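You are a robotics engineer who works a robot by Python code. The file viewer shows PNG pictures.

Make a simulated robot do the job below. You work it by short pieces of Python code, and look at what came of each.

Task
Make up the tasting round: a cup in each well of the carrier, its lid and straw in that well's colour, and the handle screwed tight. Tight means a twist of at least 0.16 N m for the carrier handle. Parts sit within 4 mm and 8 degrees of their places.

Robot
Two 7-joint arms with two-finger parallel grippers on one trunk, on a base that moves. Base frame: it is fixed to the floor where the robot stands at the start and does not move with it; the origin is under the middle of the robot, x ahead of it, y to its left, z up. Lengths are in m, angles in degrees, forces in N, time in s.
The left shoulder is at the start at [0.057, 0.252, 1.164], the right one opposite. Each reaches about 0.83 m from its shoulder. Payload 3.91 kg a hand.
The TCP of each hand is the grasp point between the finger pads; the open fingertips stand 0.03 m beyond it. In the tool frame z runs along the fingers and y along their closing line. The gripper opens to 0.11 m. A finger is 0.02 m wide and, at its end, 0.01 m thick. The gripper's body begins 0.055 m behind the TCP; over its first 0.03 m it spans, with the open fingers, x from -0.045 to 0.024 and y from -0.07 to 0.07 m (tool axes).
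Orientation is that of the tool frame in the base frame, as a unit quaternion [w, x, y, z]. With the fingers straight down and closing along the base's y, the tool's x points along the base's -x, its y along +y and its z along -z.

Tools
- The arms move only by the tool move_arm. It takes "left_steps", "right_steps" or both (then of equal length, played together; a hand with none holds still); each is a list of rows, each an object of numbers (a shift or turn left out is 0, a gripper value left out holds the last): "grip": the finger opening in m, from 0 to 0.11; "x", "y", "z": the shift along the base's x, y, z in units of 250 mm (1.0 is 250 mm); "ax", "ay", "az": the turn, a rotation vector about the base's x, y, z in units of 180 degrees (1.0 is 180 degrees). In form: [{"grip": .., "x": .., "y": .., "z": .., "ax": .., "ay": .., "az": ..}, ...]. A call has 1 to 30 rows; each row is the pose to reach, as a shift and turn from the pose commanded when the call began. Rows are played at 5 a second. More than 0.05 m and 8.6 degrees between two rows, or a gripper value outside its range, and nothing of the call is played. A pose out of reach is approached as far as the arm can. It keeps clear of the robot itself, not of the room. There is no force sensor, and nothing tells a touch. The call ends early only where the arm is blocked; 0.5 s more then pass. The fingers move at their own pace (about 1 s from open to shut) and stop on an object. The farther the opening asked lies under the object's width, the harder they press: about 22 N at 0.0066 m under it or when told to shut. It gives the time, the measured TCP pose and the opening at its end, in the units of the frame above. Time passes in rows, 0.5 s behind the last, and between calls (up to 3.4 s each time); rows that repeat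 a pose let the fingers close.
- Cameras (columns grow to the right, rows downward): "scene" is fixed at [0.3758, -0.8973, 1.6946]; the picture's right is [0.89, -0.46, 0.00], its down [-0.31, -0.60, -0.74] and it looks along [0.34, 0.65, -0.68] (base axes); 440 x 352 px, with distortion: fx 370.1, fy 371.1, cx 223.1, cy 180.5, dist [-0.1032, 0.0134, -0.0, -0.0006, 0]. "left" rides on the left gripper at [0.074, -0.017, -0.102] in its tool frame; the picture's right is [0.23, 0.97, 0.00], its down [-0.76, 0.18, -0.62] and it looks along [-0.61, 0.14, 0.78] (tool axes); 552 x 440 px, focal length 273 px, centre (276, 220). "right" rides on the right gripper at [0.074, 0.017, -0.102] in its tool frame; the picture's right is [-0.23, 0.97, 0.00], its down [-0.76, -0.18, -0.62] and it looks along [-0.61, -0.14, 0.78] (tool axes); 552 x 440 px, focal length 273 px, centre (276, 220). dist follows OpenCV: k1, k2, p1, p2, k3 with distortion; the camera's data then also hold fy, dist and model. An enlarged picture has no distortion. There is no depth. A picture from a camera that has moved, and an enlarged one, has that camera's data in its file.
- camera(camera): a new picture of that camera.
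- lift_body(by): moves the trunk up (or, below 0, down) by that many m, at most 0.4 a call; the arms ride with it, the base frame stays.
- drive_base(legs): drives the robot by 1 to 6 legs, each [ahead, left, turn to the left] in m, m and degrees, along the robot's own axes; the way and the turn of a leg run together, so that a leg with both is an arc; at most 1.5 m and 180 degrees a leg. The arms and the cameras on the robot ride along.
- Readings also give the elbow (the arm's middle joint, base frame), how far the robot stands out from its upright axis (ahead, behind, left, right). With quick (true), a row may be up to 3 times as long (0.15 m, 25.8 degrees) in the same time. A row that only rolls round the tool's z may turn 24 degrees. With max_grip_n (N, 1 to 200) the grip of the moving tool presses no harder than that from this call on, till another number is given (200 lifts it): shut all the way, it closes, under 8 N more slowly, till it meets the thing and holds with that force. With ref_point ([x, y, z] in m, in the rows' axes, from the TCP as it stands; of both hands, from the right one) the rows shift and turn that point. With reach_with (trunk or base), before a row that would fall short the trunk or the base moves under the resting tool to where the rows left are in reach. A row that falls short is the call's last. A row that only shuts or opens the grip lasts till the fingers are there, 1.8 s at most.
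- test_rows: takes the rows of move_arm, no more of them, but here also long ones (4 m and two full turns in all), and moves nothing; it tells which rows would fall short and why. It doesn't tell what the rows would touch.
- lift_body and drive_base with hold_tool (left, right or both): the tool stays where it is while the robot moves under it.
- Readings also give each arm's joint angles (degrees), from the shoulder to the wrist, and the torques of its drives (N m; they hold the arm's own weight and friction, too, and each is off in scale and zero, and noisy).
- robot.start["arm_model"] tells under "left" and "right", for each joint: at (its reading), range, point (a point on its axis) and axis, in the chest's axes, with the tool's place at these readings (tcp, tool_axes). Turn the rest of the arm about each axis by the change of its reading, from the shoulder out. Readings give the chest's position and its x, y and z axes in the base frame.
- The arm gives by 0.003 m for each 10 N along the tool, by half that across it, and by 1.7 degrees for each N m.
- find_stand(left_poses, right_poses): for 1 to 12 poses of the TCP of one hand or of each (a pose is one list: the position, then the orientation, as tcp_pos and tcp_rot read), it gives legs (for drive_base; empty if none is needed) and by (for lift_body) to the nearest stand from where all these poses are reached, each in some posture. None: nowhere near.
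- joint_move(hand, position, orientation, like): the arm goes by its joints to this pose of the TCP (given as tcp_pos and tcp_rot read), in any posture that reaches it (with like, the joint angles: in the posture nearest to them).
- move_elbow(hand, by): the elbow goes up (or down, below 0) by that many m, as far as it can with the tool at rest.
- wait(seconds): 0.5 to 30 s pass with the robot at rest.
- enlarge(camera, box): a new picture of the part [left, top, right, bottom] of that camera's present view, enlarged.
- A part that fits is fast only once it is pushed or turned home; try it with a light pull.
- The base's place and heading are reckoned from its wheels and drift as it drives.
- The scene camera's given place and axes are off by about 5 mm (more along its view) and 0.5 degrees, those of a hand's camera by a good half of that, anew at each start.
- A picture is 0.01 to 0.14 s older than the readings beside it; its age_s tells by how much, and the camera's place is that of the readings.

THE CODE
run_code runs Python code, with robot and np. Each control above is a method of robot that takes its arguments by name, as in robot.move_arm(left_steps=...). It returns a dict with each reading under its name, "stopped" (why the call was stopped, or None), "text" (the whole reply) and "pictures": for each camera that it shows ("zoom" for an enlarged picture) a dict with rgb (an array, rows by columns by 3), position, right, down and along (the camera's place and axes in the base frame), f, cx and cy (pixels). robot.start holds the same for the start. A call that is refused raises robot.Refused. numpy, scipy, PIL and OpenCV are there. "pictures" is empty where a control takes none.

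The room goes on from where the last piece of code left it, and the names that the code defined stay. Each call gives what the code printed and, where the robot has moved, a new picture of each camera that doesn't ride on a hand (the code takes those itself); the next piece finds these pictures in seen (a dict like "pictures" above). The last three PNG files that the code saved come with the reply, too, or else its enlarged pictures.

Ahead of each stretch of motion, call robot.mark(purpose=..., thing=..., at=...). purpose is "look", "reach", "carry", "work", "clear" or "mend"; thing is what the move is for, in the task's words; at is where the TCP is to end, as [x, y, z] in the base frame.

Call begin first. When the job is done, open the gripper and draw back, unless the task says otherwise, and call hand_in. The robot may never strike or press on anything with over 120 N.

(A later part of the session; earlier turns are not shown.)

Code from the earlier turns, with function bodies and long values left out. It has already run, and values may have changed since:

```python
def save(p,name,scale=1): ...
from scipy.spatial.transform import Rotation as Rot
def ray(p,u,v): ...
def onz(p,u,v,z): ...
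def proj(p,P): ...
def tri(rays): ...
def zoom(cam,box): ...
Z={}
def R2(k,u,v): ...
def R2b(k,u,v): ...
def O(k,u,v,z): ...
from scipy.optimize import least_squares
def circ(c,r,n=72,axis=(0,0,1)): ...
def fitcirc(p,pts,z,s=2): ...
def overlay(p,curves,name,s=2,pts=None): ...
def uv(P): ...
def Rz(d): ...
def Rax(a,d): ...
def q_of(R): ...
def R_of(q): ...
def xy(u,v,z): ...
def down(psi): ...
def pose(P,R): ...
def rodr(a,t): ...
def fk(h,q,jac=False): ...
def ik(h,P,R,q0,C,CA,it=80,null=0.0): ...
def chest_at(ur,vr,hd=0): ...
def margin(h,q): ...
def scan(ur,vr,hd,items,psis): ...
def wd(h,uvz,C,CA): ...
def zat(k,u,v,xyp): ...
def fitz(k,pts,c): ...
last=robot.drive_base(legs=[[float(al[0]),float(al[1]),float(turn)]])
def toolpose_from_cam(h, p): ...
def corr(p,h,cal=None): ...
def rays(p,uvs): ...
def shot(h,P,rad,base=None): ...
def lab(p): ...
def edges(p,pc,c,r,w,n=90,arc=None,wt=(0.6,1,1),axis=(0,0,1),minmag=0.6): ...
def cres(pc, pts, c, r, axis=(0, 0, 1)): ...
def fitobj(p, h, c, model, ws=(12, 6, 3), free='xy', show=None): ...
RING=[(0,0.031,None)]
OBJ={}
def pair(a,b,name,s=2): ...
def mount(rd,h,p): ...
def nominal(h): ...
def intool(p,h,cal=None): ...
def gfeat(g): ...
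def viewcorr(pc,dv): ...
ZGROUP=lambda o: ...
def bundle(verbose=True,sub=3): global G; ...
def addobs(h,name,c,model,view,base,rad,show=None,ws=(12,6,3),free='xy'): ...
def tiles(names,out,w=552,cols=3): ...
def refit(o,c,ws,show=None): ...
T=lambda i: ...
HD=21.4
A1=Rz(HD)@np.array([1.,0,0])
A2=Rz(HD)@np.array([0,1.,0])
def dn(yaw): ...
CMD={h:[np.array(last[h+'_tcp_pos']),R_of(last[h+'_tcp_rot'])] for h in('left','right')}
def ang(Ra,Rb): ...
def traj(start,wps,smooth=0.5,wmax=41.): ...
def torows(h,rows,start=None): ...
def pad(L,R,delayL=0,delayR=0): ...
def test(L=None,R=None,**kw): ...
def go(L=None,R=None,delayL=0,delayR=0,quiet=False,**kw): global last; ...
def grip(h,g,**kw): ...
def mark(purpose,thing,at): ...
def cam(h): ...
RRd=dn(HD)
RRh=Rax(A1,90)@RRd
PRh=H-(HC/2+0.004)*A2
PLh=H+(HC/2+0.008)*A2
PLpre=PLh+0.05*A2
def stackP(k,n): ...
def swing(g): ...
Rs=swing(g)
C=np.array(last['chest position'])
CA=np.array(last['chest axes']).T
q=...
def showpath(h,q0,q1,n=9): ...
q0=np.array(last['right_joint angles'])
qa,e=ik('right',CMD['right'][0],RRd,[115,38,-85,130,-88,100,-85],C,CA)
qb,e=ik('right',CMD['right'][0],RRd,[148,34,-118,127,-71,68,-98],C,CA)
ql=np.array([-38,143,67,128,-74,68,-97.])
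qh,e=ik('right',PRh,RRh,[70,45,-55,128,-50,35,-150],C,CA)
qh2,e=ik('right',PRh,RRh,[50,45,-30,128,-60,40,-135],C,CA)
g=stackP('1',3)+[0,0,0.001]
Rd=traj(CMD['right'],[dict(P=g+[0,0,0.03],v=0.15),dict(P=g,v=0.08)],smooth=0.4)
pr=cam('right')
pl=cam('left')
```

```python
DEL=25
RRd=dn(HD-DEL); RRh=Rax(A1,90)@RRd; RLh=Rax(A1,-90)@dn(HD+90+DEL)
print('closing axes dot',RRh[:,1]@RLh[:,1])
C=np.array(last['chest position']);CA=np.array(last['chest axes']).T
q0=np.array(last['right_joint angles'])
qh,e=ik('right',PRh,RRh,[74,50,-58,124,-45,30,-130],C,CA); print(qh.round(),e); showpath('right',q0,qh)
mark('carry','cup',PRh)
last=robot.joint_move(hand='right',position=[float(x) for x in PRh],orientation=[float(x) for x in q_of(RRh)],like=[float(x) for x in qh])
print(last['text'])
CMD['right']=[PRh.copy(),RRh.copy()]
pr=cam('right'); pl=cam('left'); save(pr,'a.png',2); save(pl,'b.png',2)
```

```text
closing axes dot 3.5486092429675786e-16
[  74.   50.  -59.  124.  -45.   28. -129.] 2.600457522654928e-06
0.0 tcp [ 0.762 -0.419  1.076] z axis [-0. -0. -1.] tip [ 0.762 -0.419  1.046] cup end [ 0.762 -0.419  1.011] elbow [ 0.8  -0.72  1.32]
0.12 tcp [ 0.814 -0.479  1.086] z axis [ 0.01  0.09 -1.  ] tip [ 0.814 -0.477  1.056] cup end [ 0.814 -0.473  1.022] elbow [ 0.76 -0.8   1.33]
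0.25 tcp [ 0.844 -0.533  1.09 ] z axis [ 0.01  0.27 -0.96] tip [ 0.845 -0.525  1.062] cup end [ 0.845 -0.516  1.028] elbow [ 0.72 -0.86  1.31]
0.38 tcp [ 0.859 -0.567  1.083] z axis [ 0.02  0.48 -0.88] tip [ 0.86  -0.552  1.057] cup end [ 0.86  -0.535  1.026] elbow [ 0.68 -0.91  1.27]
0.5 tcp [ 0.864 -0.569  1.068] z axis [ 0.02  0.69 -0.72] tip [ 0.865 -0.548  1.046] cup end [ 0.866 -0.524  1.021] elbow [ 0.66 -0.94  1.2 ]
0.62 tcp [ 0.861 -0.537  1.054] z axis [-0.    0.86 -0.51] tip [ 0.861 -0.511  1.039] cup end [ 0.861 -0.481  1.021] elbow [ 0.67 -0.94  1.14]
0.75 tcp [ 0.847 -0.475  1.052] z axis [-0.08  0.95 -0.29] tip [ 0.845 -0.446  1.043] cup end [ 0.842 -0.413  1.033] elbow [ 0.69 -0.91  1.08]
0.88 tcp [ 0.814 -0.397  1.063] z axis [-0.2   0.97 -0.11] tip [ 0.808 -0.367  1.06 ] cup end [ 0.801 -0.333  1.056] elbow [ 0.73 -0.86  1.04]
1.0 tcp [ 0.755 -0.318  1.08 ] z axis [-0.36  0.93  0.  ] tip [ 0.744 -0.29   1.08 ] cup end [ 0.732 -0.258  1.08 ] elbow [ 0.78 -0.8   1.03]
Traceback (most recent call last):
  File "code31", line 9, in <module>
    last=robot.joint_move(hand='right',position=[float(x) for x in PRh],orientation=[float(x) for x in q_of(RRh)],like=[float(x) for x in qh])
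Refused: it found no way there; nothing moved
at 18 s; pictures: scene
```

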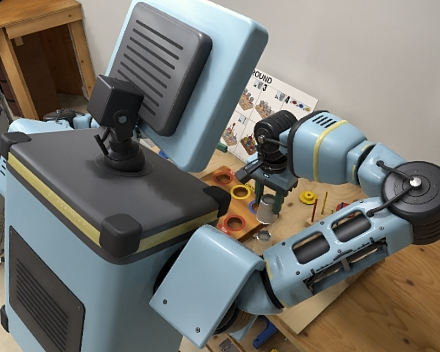

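```python
ok=False
for back,fw in [(0.10,0.02),(0.13,0.05)]:
    Pt=PRh-back*A2+fw*A1
    qh,e=ik('right',Pt,RRh,[64,60,-50,124,-45,25,-130],C,CA); print(qh.round(),e); showpath('right',q0,qh,5)
    try:
        last=robot.joint_move(hand='right',position=[float(x) for x in Pt],orientation=[float(x) for x in q_of(RRh)],like=[float(x) for x in qh]); ok=True; break
    except robot.Refused as ex: print('refused',ex)
if ok:
    print(last['text']); CMD['right']=[Pt.copy(),RRh.copy()]
    pr=cam('right'); pl=cam('left'); save(pr,'a.png',2); save(pl,'b.png',2)
```

```text
[  61.   59.  -41.  118.  -34.   45. -138.] 1.5253184525519252e-08
0.0 tcp [ 0.762 -0.419  1.076] z axis [-0. -0. -1.] tip [ 0.762 -0.419  1.046] cup end [ 0.762 -0.419  1.011] elbow [ 0.8  -0.72  1.32]
0.25 tcp [ 0.835 -0.527  1.096] z axis [-0.05  0.21 -0.98] tip [ 0.833 -0.521  1.067] cup end [ 0.832 -0.513  1.033] elbow [ 0.73 -0.85  1.32]
0.5 tcp [ 0.855 -0.579  1.085] z axis [-0.08  0.62 -0.78] tip [ 0.852 -0.561  1.062] cup end [ 0.85  -0.539  1.034] elbow [ 0.67 -0.93  1.23]
0.75 tcp [ 0.852 -0.531  1.065] z axis [-0.15  0.91 -0.38] tip [ 0.847 -0.504  1.054] cup end [ 0.842 -0.472  1.04 ] elbow [ 0.67 -0.93  1.11]
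1.0 tcp [ 0.811 -0.404  1.08 ] z axis [-0.36  0.93 -0.  ] tip [ 0.8   -0.376  1.08 ] cup end [ 0.787 -0.344  1.08 ] elbow [ 0.74 -0.85  1.03]
clock: 23.6
left_tcp_pos: [0.7095, -0.2024, 1.0783]
left_tcp_rot: [0.399, 0.584, -0.399, 0.583]
left_width: 0.0721
left_joint angles: [77.2, 59.4, -63.0, 123.5, -26.6, 31.6, -79.8]
left_joint torques: [14.41, 4.07, 7.82, 2.3, 1.16, 0.07, 0.4]
left_elbow: [0.3802, 0.1381, 1.0614]
right_tcp_pos: [0.8117, -0.4036, 1.0795]
right_tcp_rot: [-0.278, 0.022, 0.709, 0.648]
right_width: 0.0421
right_joint angles: [98.7, 67.1, -87.4, 118.0, -2.0, 39.0, -166.4]
right_joint torques: [11.89, 2.53, 8.01, 3.39, 0.74, 0.32, 0.1]
right_elbow: [0.7645, -0.8618, 1.127]
trunk travel left (down, up): [-0.425, 0.089]
robot x, y, heading: [0.3705, -0.4325, 21.4]
stands out: [0.471, 0.28, 0.599, 0.615]
chest position: [0.4036, -0.416, 1.1736]
chest axes: [[0.8502, 0.335, -0.4062], [-0.3666, 0.9304, 0.0], [0.3779, 0.1489, 0.9138]]
at 24 s; pictures: scene, a.png, b.png
```

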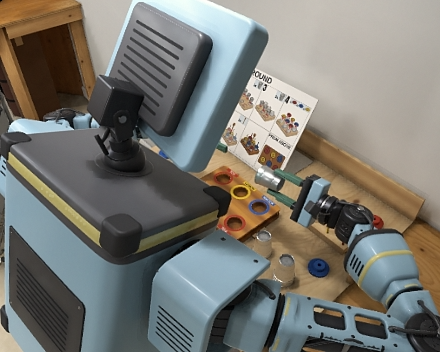

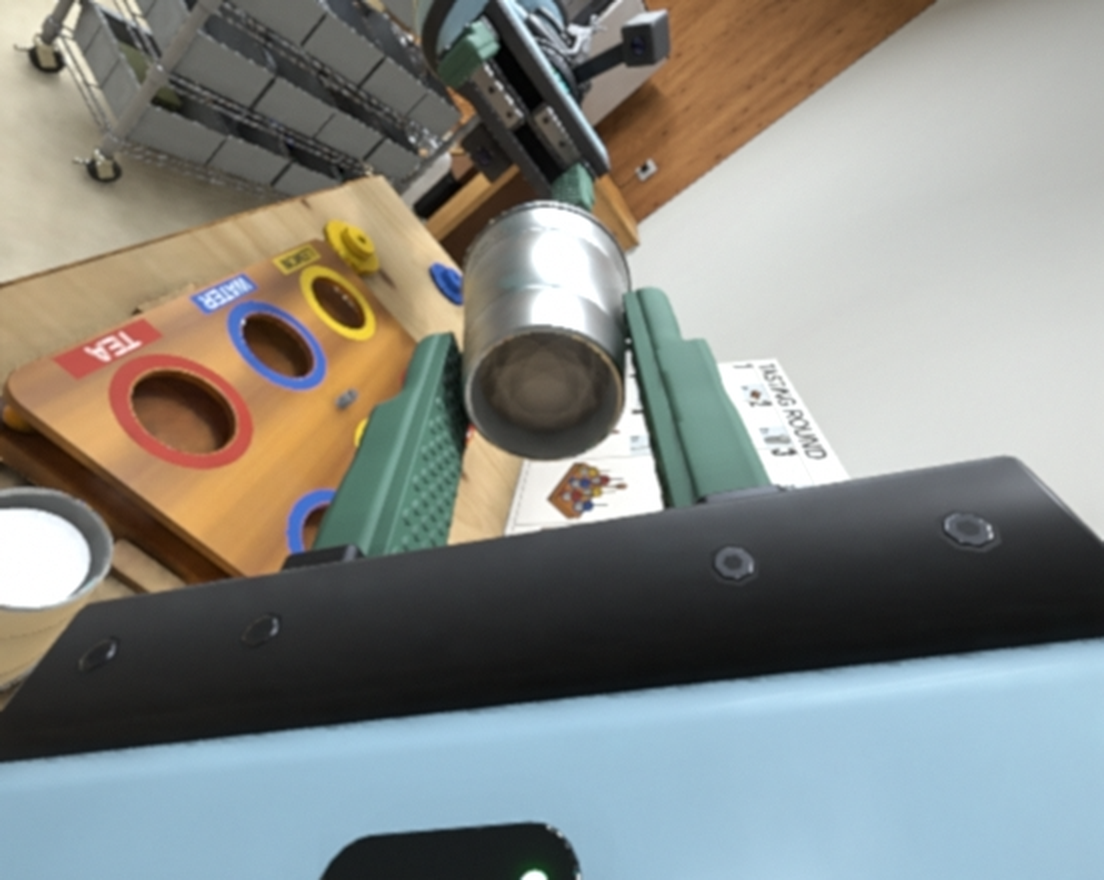

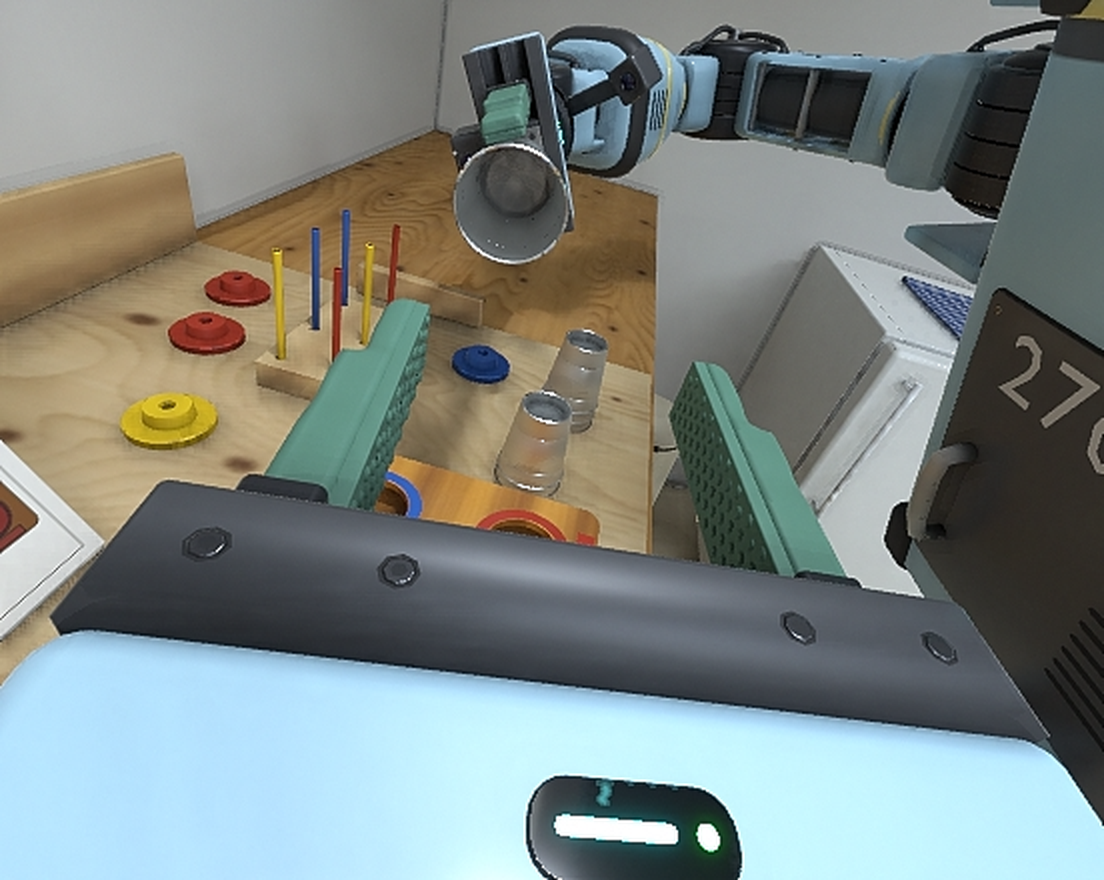

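```python
def meas(h): return np.array(last[h+'_tcp_pos']),R_of(last[h+'_tcp_rot'])
def fitaxial(p,pc,c,axis,model,ws=(8,4,3),free=(1,1,1,1,1),show=None):
    # model: (d along axis, r, arc); fits centre (3) and axis tilt (2)
    c=np.array(c,float); a=np.array(axis,float); free=np.array(free,float)
    for w in ws:
        E=[edges(p,pc,c+m[0]*a,m[1],w,arc=m[2],axis=a) for m in model]
        e1=np.cross(a,[0,1,0] if abs(a[1])<0.9 else [1,0,0]); e1/=np.linalg.norm(e1); e2=np.cross(a,e1)
        def un(x):
            x=x*free; aa=a+20*(x[3]*e1+x[4]*e2); return c+x[0]*e1+x[1]*e2+x[2]*a, aa/np.linalg.norm(aa)
        def f(x):
            cc,aa=un(x); return np.concatenate([cres(pc,e,cc+m[0]*aa,m[1],aa) for e,m in zip(E,model) if len(e)]+[x*0.01])
        r=least_squares(f,np.zeros(5),loss='cauchy',f_scale=0.0002,x_scale=0.001); c,a=un(r.x)
    if show: overlay(pc,[circ(c+m[0]*a,m[1],axis=a) for m in model],show)
    return c,a,float(np.median(np.abs(r.fun)))
P,R=meas('right')
p=shot('left',P+0.065*R[:,2],0.04,pl)
c,a,e=fitaxial(p,corr(p,'left'),P+0.0655*R[:,2],R[:,2],[(0,0.0268,None)],ws=(14,6,3),free=(1,1,1,0,0),show=T(0)); print('rim in right tool',R.T@(c-P),e)
p=shot('right',P+0.03*R[:,2],0.045,pr)
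c,a,e=fitaxial(p,intool(p,'right'),[0,0,0.0055],[0,0,1],[(0,0.019,(90,180)),(0.060,0.0268,(0,50))],show=T(1)); print('base in tool',c,a,e)
tiles([T(0),T(1)],'a.png',w=700,cols=2)
Rr=traj(CMD['right'],[dict(P=PRh,R=RRh,v=0.12)])
Lr=traj(CMD['left'],[dict(P=PLpre-0.01*A2,R=RLh,t=0.85),dict(P=PLh,v=0.06)])
_=test(Lr,Rr)
```

```text
rim in right tool [ 0.0007 -0.0007  0.0608] 9.720656529529655e-05
base in tool [-0.0057 -0.0009  0.0107] [0.0651 0.0042 0.9979] 5.1000906235579024e-05
10 rows; every row is in reach
at 24 s; pictures: scene, a.png
```

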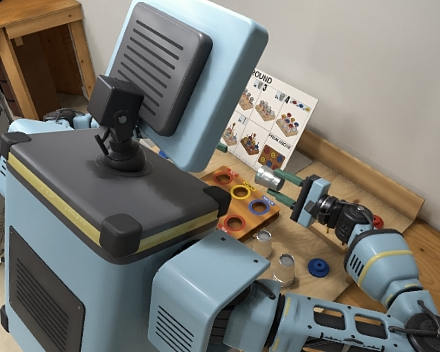

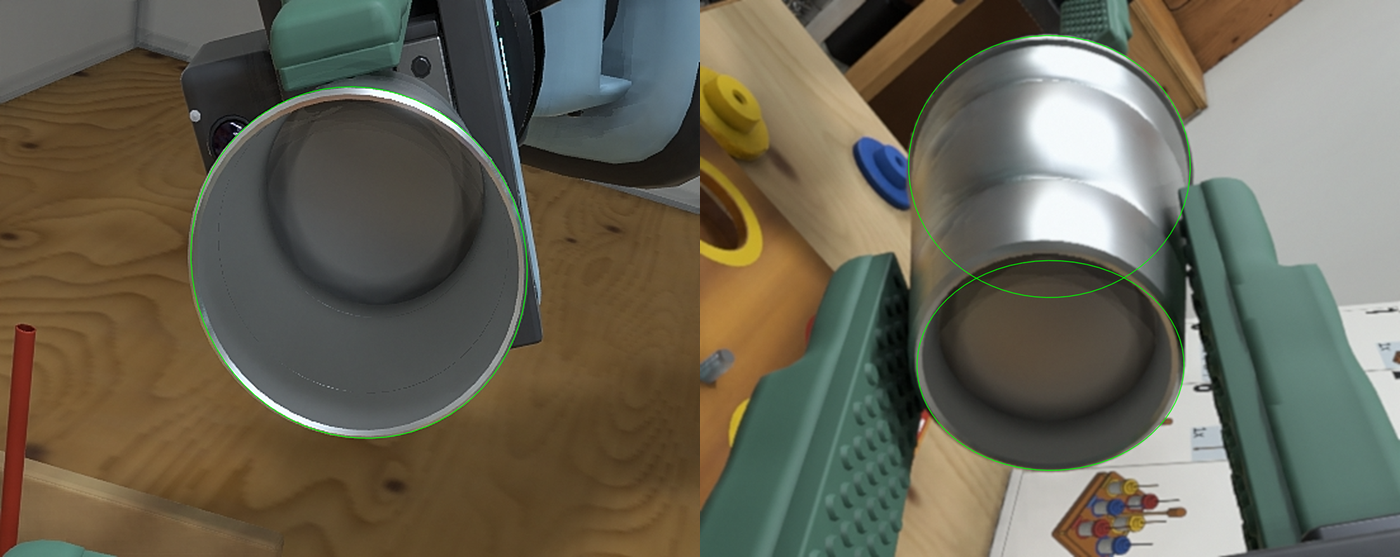

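```python
mark('carry','cup',PRh)
go(Lr,Rr)
pr=cam('right'); pl=cam('left'); save(pl,'b.png',2)
Pl,Rl=meas('left'); P,R=meas('right')
print('right tcp in left tool',Rl.T@(P-Pl), Rl.T@R[:,2])
p=shot('left',Pl+0.025*Rl[:,2],0.045,pl)
c,a,e=fitaxial(p,intool(p,'left'),[0,0,0.008],[0,0,1],[(0,0.0265,None)],ws=(14,6,3),free=(1,1,1,0,0),show='a.png'); print('rim in left tool',c,e)
save(zoom('scene',[205,130,305,210]),'c.png',2)
```

```text
l t=26.0 n 10 [0.7292, -0.2502, 1.0788] err mm [ 0.2  0.7 -1.2] deg [-0.1  0.3 -0.1] w 0.0721 q [ 87  53 -74 124 -26  23 -55] chest z 1.1723
r t=26.0 n 10 [0.7553, -0.3198, 1.0799] err mm [-0.1 -1.4 -0.1] deg [-0.2 -0.3 -0.1] w 0.0421 q [  90   54  -77  124  -22   22 -149] chest z 1.1723
right tcp in left tool [0.0007 0.0013 0.0743] [-0.0046 -0.0021 -1.    ]
rim in left tool [-0.0006  0.0001  0.0123] 0.0001430661616075265
at 26 s; pictures: scene, b.png, a.png, c.png
```

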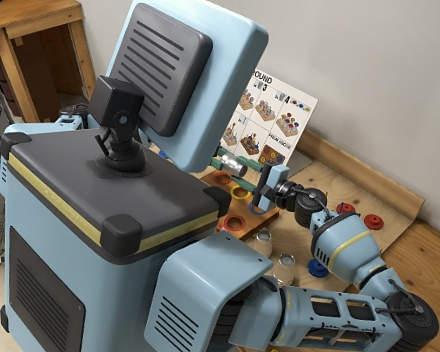

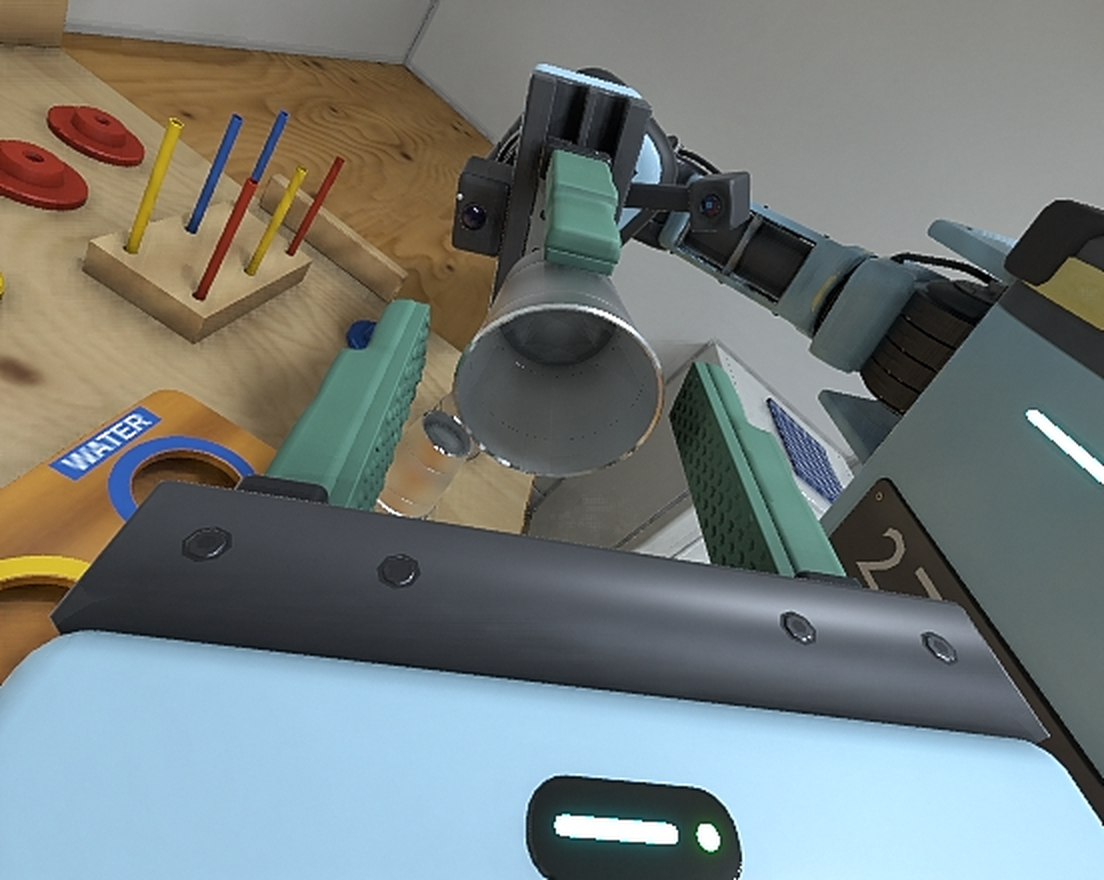

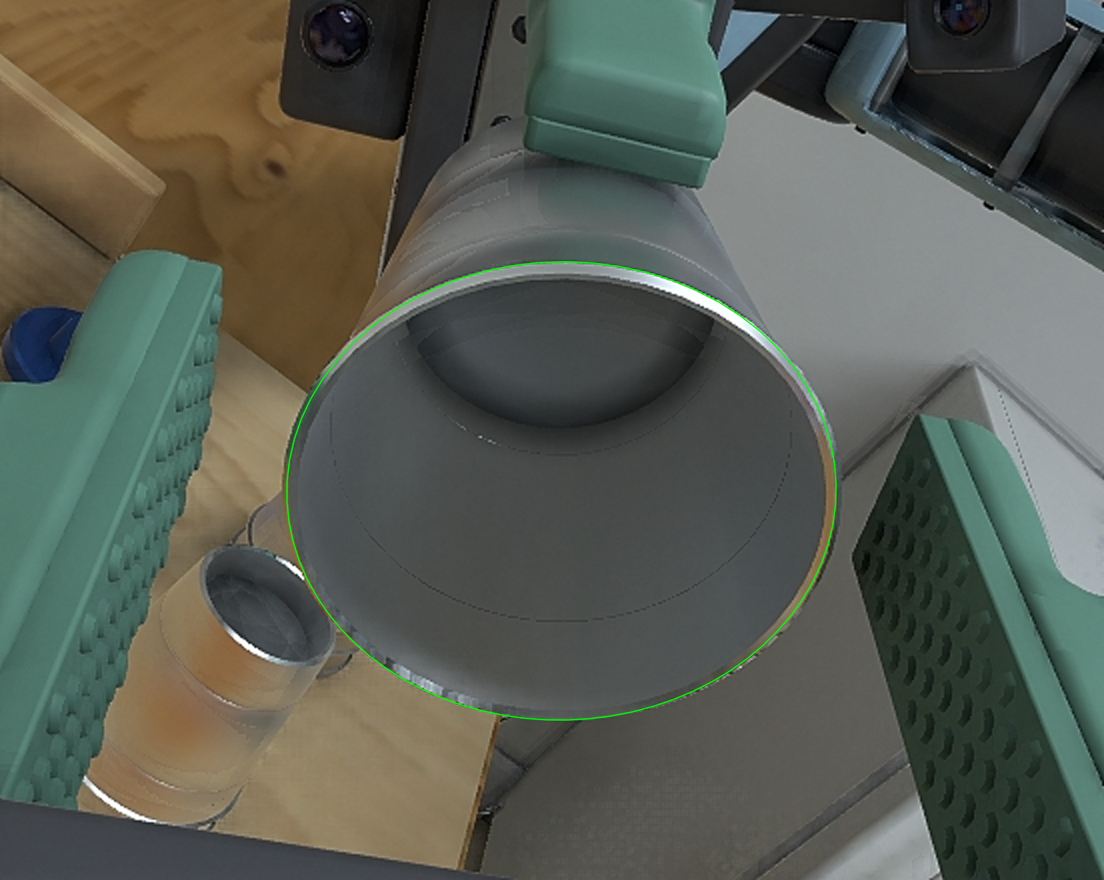

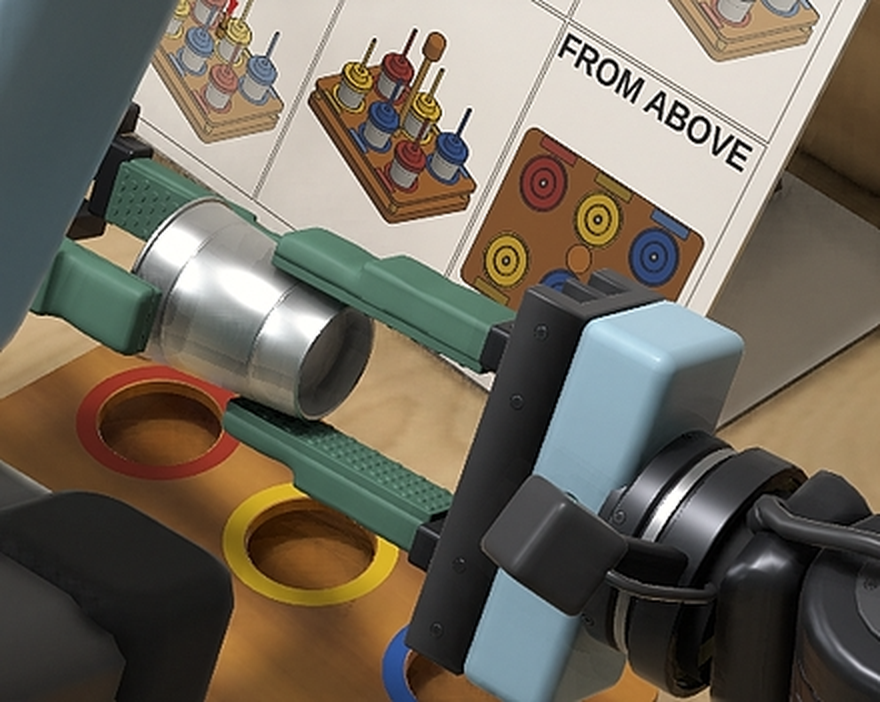

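```python
grip('left',0.0,max_grip_n=12)
grip('right',0.064)
pl=cam('left'); Pl,Rl=meas('left')
p=shot('left',Pl+0.025*Rl[:,2],0.045,pl); Z['cupL']=p
for r_ in (0.026,0.0265,0.027):
    c,a,e=fitaxial(p,intool(p,'left'),[0,0,0.011],[0,0,1],[(0,r_,None)],ws=(10,6,3),free=(1,1,1,1,1),show='a.png'); print(r_,'rim in left tool',c,a,e)
pr=cam('right'); P,R=meas('right'); p=shot('right',P+0.03*R[:,2],0.045,pr); Z['cupR']=p
for r_ in (0.0185,0.019,0.0195):
    c,a,e=fitaxial(p,intool(p,'right'),[0,0,0.005],[0,0,1],[(0,r_,None)],ws=(10,6,3),free=(1,1,1,0,0),show='b.png'); print(r_,'base in right tool',c,'in left',Rl.T@(P+R@c-Pl),e)
```

```text
l t=27.3 n 1 [0.7293, -0.2503, 1.0788] err mm [ 0.3  0.6 -1.2] deg [-0.1  0.3 -0.1] w 0.0528 q [ 87  53 -74 124 -26  23 -55] chest z 1.1723
r t=28.1 n 1 [0.7553, -0.3199, 1.0799] err mm [-0.1 -1.5 -0.1] deg [-0.2 -0.1  0. ] w 0.0641 q [  89   54  -77  124  -22   22 -149] chest z 1.1723
0.026 rim in left tool [ 0.0001 -0.0004  0.0106] [-0.0067  0.027   0.9996] 6.471081860632969e-05
0.0265 rim in left tool [-0.0008  0.0002  0.0126] [-0.0225 -0.0009  0.9997] 6.955065842801663e-05
0.027 rim in left tool [-0.0022  0.0005  0.0146] [-0.021  -0.0036  0.9998] 6.386046289011051e-05
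0.0185 base in right tool [-0.001  -0.0005  0.0065] in left [0.0002 0.0005 0.0678] 9.90402565390751e-05
0.019 base in right tool [-0.0028 -0.001   0.0093] in left [-0.0003 -0.0014  0.0651] 9.992125022911286e-05
0.0195 base in right tool [-0.0047 -0.0015  0.0121] in left [-0.0008 -0.0032  0.0622] 0.00010284098256892946
at 28 s; pictures: scene, a.png, b.png
```

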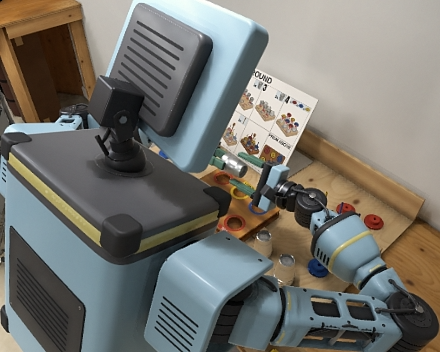

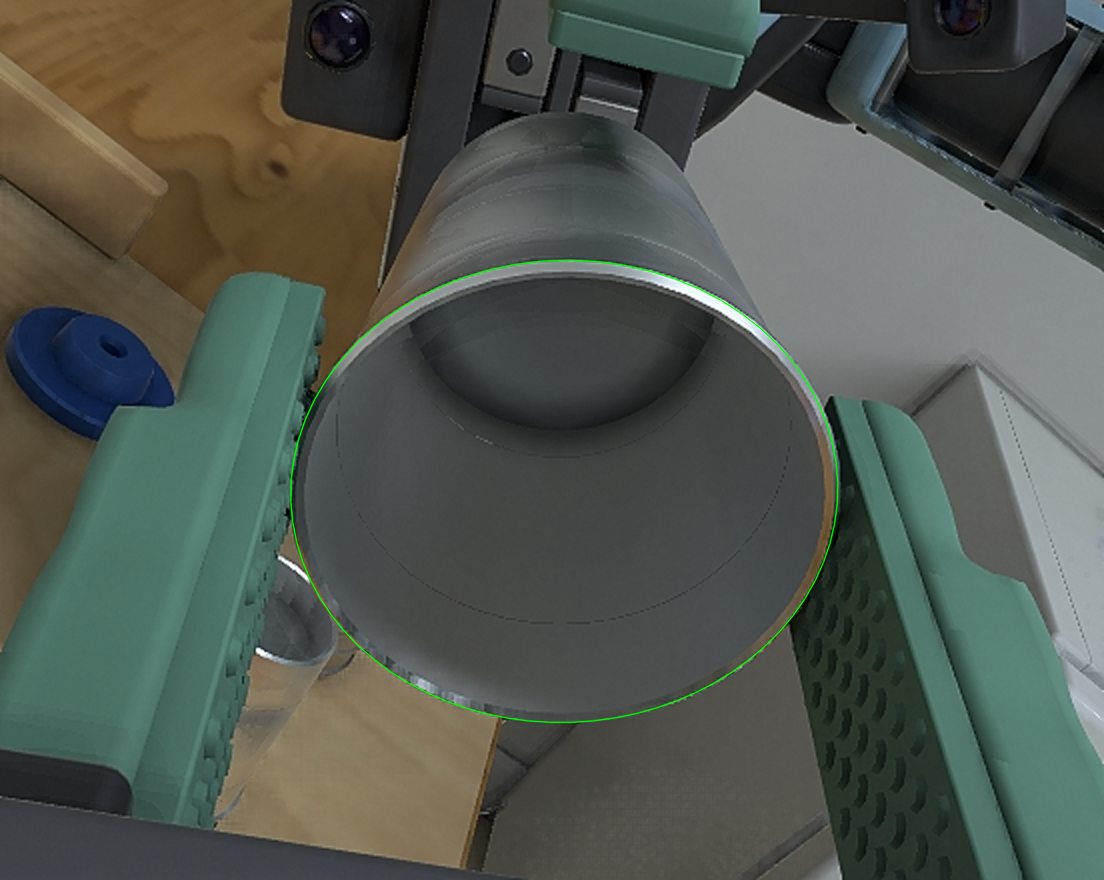

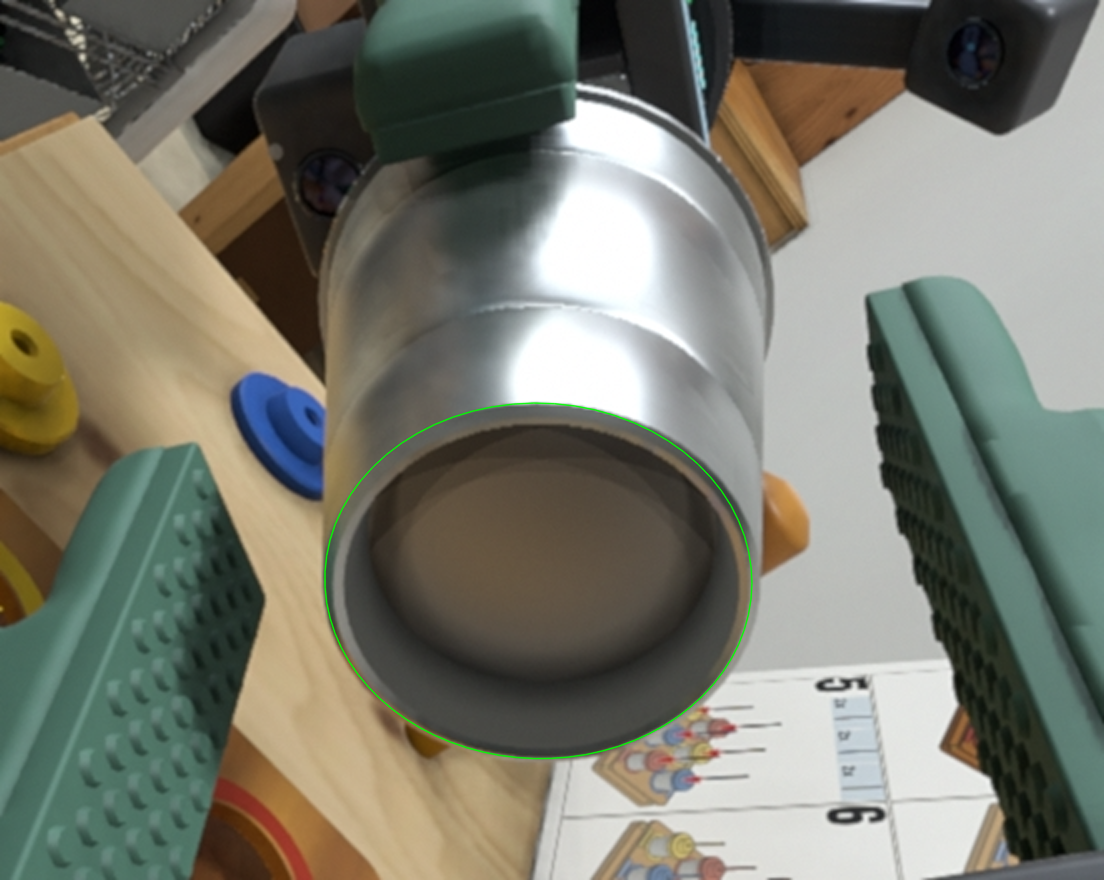

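```python
RLd=dn(HD+90+DEL); HC=0.0595
def wellP(k,z): return np.r_[OBJ['w_'+k][:2],z]
def part(k,rhover,zh=0.985):
    Lr=traj(CMD['left'],[dict(P=PLh+0.028*A2,v=0.08),dict(P=wellP(k,1.04),R=RLd),dict(P=wellP(k,zh),v=0.12)])
    Rr=traj(CMD['right'],[dict(P=PRh-0.028*A2,v=0.08),dict(P=rhover,R=RRd)])
    return Lr,Rr
Lr,Rr=part('fr',stackP('1',2)+[0,0,0.075])
r=test(Lr,Rr)
if 'every row' in r['text']:
    mark('carry','cup',wellP('fr',0.947)); go(Lr,Rr)
    pl=cam('left'); pr=cam('right'); save(pl,'b.png',2); save(pr,'c.png',2)
    Pl,Rl=meas('left'); p=shot('left',Pl+0.045*Rl[:,2],0.06,pl)
    c,a,e=fitaxial(p,intool(p,'left'),[0,0,0.0115],[0,0,1],[(0,0.0264,None)],ws=(10,6,3),free=(1,1,1,0,0)); print('rim in left tool',c,e)
    pc=corr(p,'left'); overlay(pc,[circ(OBJ['w_fr'],0.031),circ(OBJ['w_fr'],0.0228),circ(Pl+Rl@[0,0,0.0695],0.0187),circ(Pl+Rl@[0,0,0.0115],0.0264)],'a.png')
```

```text
18 rows; every row is in reach
l t=32.2 n 18 [0.7901, -0.1376, 0.9828] err mm [-1.3 -0.1 -2.2] deg [ 0.  -0.3  0.2] w 0.0523 q [ 137   25 -120   98  -71   69   -1] chest z 1.1746
r t=32.2 n 18 [0.7628, -0.4178, 1.0108] err mm [-0.1  0.1 -0.5] deg [ 0.2  0.2 -0.2] w 0.0641 q [ 147   34 -120  127  -73   66  -72] chest z 1.1746
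rim in left tool [ 0.0003 -0.      0.0108] 8.475494943682114e-05
at 32 s; pictures: scene, b.png, c.png, a.png
```

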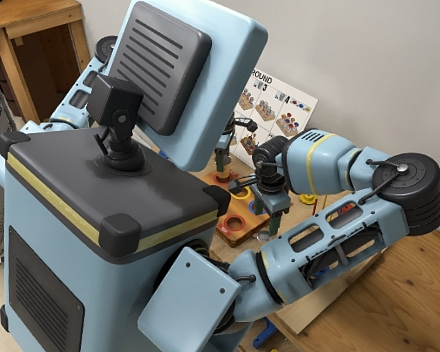

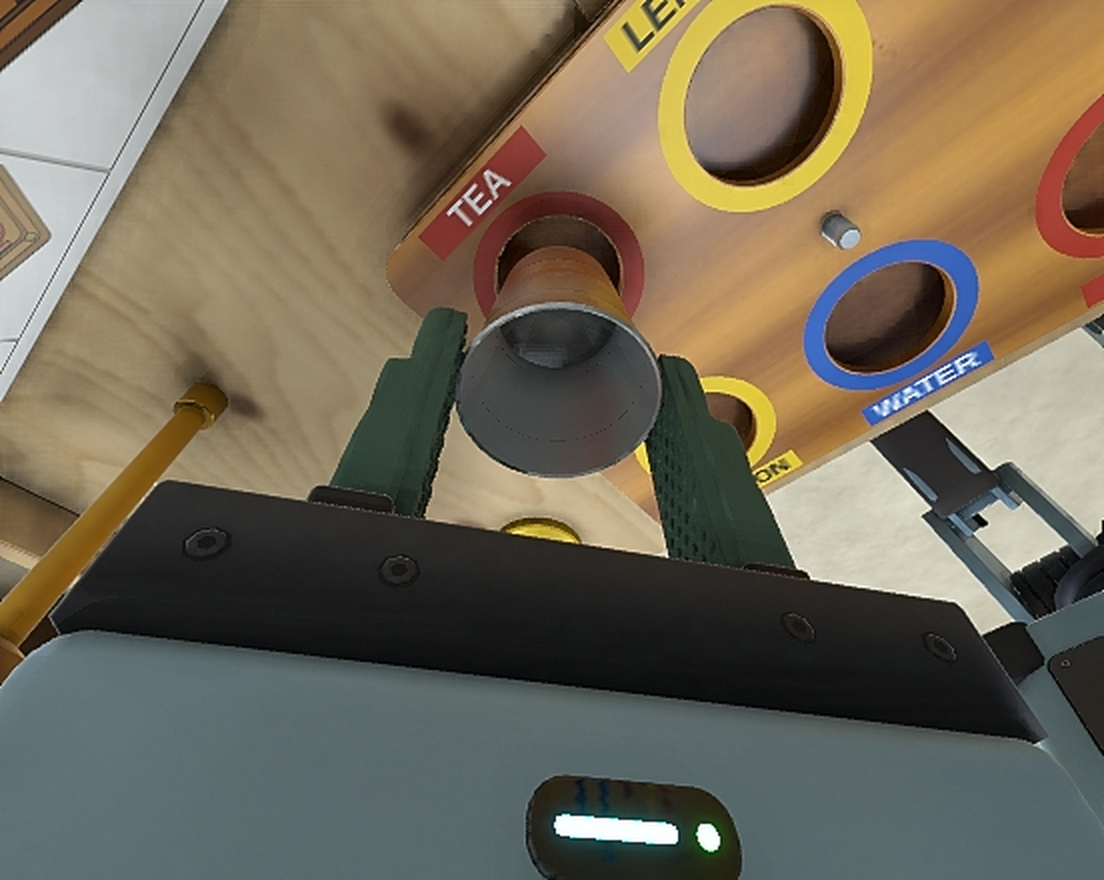

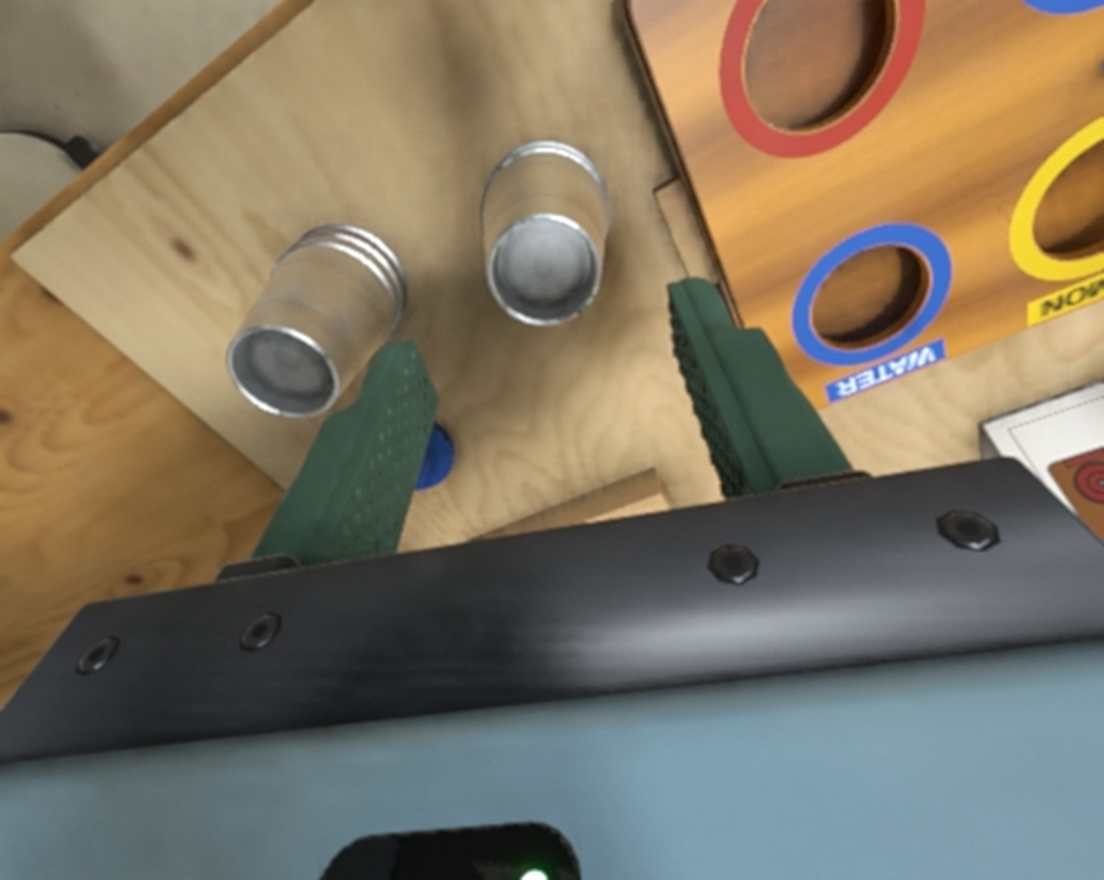

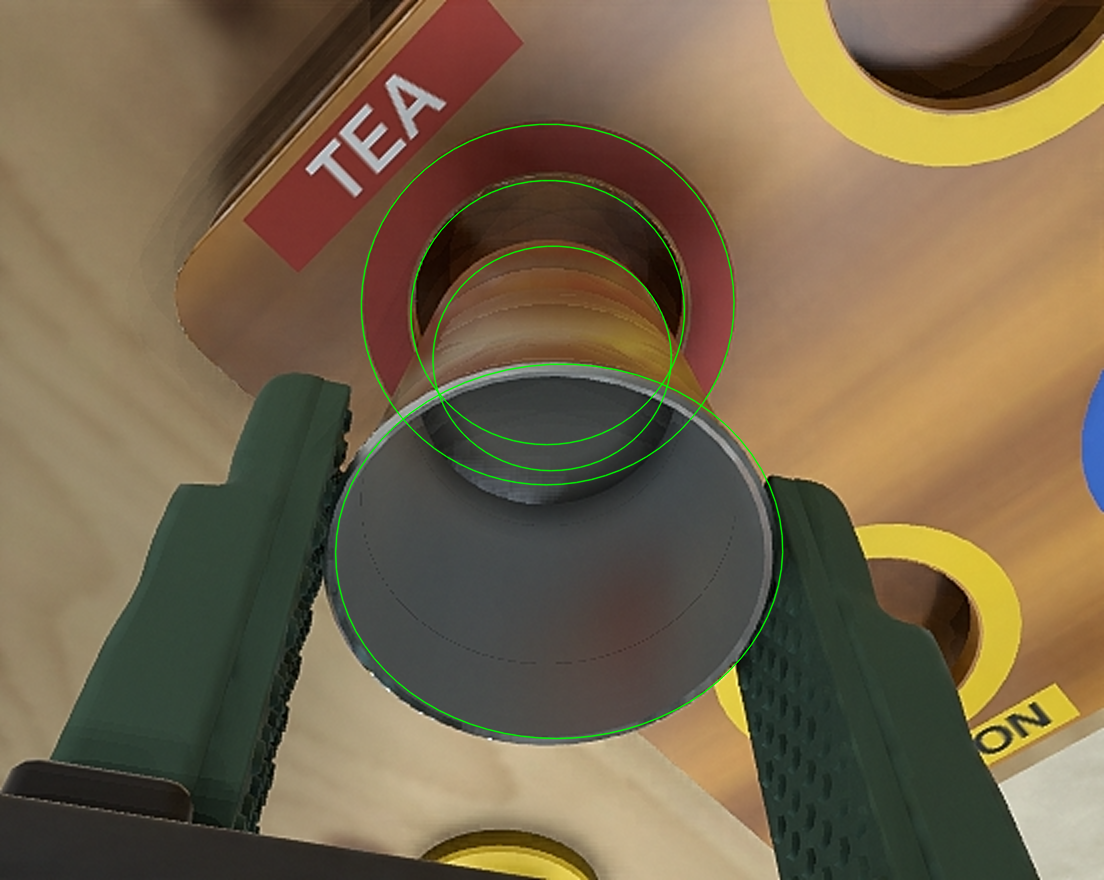

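```python
def hand(h,p=None,wcam=0.6):
    p=p or cam(h); t,Rm=nominal(h); Rc=np.array([p['right'],p['down'],p['along']]).T; u_,_,vt=np.linalg.svd(Rc); Rc=u_@vt
    R1=Rc@Rm.T; P1=np.array(p['position'])-R1@t; P2,R2=meas(h)
    R=Rot.from_rotvec(wcam*Rot.from_matrix(R1@R2.T).as_rotvec()).as_matrix()@R2
    return wcam*P1+(1-wcam)*P2,R,P1
print(hand('left',pl)[2],meas('left')[0],hand('right',pr)[2],meas('right')[0])
addobs('left','w_fy',OBJ['w_fy'],RING,'L3',pl,0.04); addobs('left','w_nb',OBJ['w_nb'],RING,'L3',pl,0.04); addobs('left','w_fr',OBJ['w_fr'],[(0,0.031,(0,100))],'L3',pl,0.04)
addobs('right','w_nr',OBJ['w_nr'],RING,'R3',pr,0.04); addobs('right','w_fb',OBJ['w_fb'],RING,'R3',pr,0.04); addobs('right','w_fy',OBJ['w_fy'],RING,'R3',pr,0.04)
Z['L3_han']=zoom('left',[55,160,155,240]); Z['L3_stud']=zoom('left',[375,80,467,153])
_=bundle()
```

```text
[ 0.7916 -0.1371  0.9849] [ 0.7901 -0.1376  0.9828] [ 0.764  -0.418   1.0104] [ 0.7628 -0.4178  1.0108]
left w_fy [ 0.8085 -0.2184  0.8978] [70] 0.03
left w_nb [ 0.7145 -0.2383  0.8978] [90] 0.02
left w_fr [ 0.7915 -0.138   0.8978] [50] 0.02
right w_nr [ 0.7329 -0.3186  0.8978] [56] 0.08
right w_fb [ 0.8267 -0.2987  0.8978] [90] 0.09
right w_fy [ 0.8096 -0.2186  0.8978] [44] 0.02
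grip rms 0.52 edge rms mm 0.131
left [-1.73 -1.63 -2.48] [ 0.07  0.02 -0.01] sd [0.12 0.25 0.4 ] [0.05 0.04 0.03]
right [1.94 1.38 7.82] [-0.07 -0.04  0.08] sd [0.12 0.25 0.38] [0.05 0.04 0.03]
G [  9.6  55.3  29.5   9.8  58.8  29.5   9.7  69.2   0.6  23.2 -63.8  45.5  25. ]
dr {('lid', 0): np.float64(0.21), ('lid', 1): np.float64(-0.06), ('lid', 2): np.float64(-0.16), ('lid', 3): np.float64(-0.12), ('st', 0): np.float64(-0.05), ('st', 1): np.float64(0.4), ('w', 0): np.float64(-0.05)}
lid_bL [0.6911 0.107  0.8622] sd [0.36 0.6  0.39]
lid_bR [ 0.8666 -0.5363  0.8622] sd [0.28 0.25 0.39]
lid_r1 [ 1.0722 -0.4121  0.8622] sd [0.44 0.27 0.39]
lid_r2 [ 1.1149 -0.4891  0.8622] sd [0.49 0.32 0.39]
lid_yL [ 0.6342 -0.0318  0.8622] sd [0.33 0.41 0.39]
lid_yR [ 1.0023 -0.3138  0.8622] sd [0.36 0.26 0.39]
st_1 [ 0.7631 -0.4181  0.8611] sd [0.82 0.26 2.22]
st_2 [ 0.7672 -0.5159  0.861 ] sd [0.73 0.85 1.97]
w_fb [ 0.826  -0.2982  0.8978] sd [0.24 0.2  0.42]
w_fr [ 0.7917 -0.1378  0.8978] sd [0.25 0.29 0.42]
w_fy [ 0.8088 -0.218   0.8978] sd [0.24 0.23 0.42]
w_nb [ 0.715  -0.2381  0.8978] sd [0.24 0.22 0.42]
w_nr [ 0.7322 -0.3183  0.8978] sd [0.22 0.18 0.42]
w_ny [ 0.6977 -0.1579  0.8978] sd [0.26 0.29 0.42]
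view corr max {'L1': np.float64(1.6), 'L2': np.float64(1.3), 'L3': np.float64(0.7), 'R1': np.float64(1.5), 'R2': np.float64(2.5), 'R3': np.float64(1.8)}
at 32 s; pictures: 139_zoom.png, 140_zoom.png, 141_zoom.png
```

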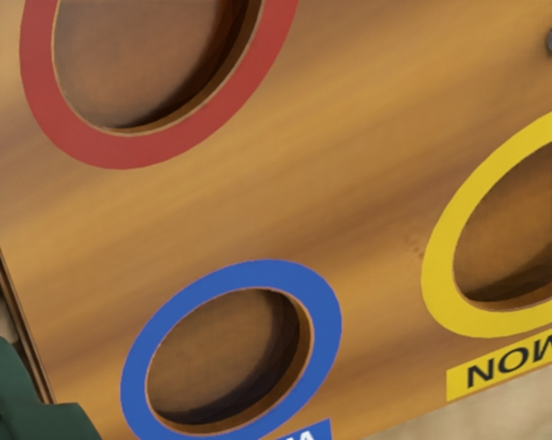

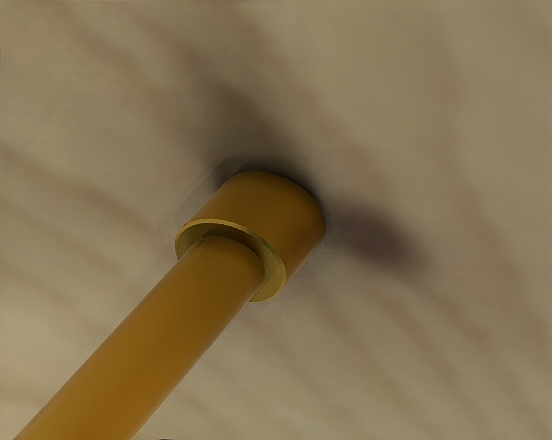

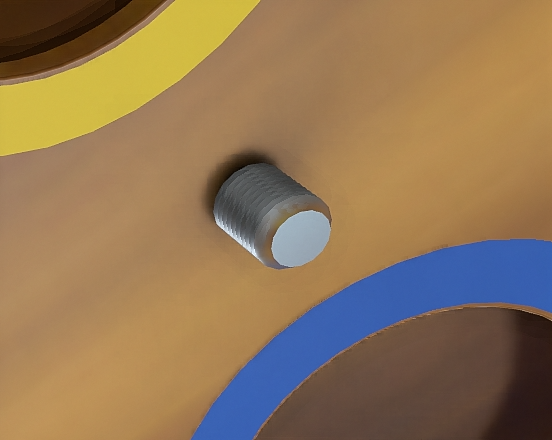

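```python
ZW=0.9465
def setdown(k,g=None):
    mark('carry','cup',wellP(k,ZW))
    Lr=traj(CMD['left'],[dict(P=wellP(k,ZW+0.012),v=0.07),dict(P=wellP(k,ZW),v=0.035)],smooth=0.4)
    Rr=None if g is None else traj(CMD['right'],[dict(P=g+[0,0,0.03],v=0.15),dict(P=g,v=0.08)],smooth=0.4)
    go(Lr,Rr)
    pl=cam('left'); p=shot('left',wellP(k,0.92),0.045,pl); Z['seat']=p
    c,a,e=fitaxial(p,intool(p,'left'),[0,0,0.011],[0,0,1],[(0,0.0264,None)],ws=(10,6,3),free=(1,1,1,0,0)); print('rim in left tool',c,e)
    go([[*CMD['left'],0.072]],None if g is None else [[*CMD['right'],0.0]],max_grip_n=12)
    pl=cam('left'); p=shot('left',wellP(k,0.92),0.045,pl)
    c,a,e=fitaxial(p,corr(p,'left'),wellP(k,0.9355),[0,0,1],[(0,0.0264,None)],ws=(14,6,3),free=(1,1,1,0,0),show='a.png'); print('rim',c,'off well mm',((c-OBJ['w_'+k])*1e3).round(1),e); OBJ['cup_'+k]=c
    save(pl,'b.png',2)
setdown('fr',stackP('1',2)+[0,0,0.001])
```

```text
l t=33.9 n 6 [0.7901, -0.1377, 0.9462] err mm [-1.6  0.1 -0.3] deg [ 0.  -0.3  0.2] w 0.0523 q [ 133   24 -122   98  -74   65    1] chest z 1.1744
r t=33.9 n 6 [0.7628, -0.4174, 0.9373] err mm [-0.3  0.7  0. ] deg [ 0.4  0.2 -0.2] w 0.0641 q [ 139   30 -126  127  -84   60  -67] chest z 1.1744
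rim in left tool [ 0.0004 -0.      0.0109] 7.830775705142965e-05
l t=35.0 n 1 [0.7901, -0.1381, 0.9458] err mm [-1.6 -0.3 -0.7] deg [ 0.  -0.3  0.2] w 0.0721 q [ 133   24 -122   98  -75   65    1] chest z 1.1743
r t=35.0 n 1 [0.7627, -0.4174, 0.9371] err mm [-0.4  0.7 -0.2] deg [ 0.4  0.2 -0.2] w 0.0427 q [ 139   30 -126  127  -85   60  -67] chest z 1.1743
rim [ 0.7914 -0.1385  0.9362] off well mm [-0.2 -0.7 38.4] 4.384090831829818e-05
at 35 s; pictures: scene, a.png, b.png
```

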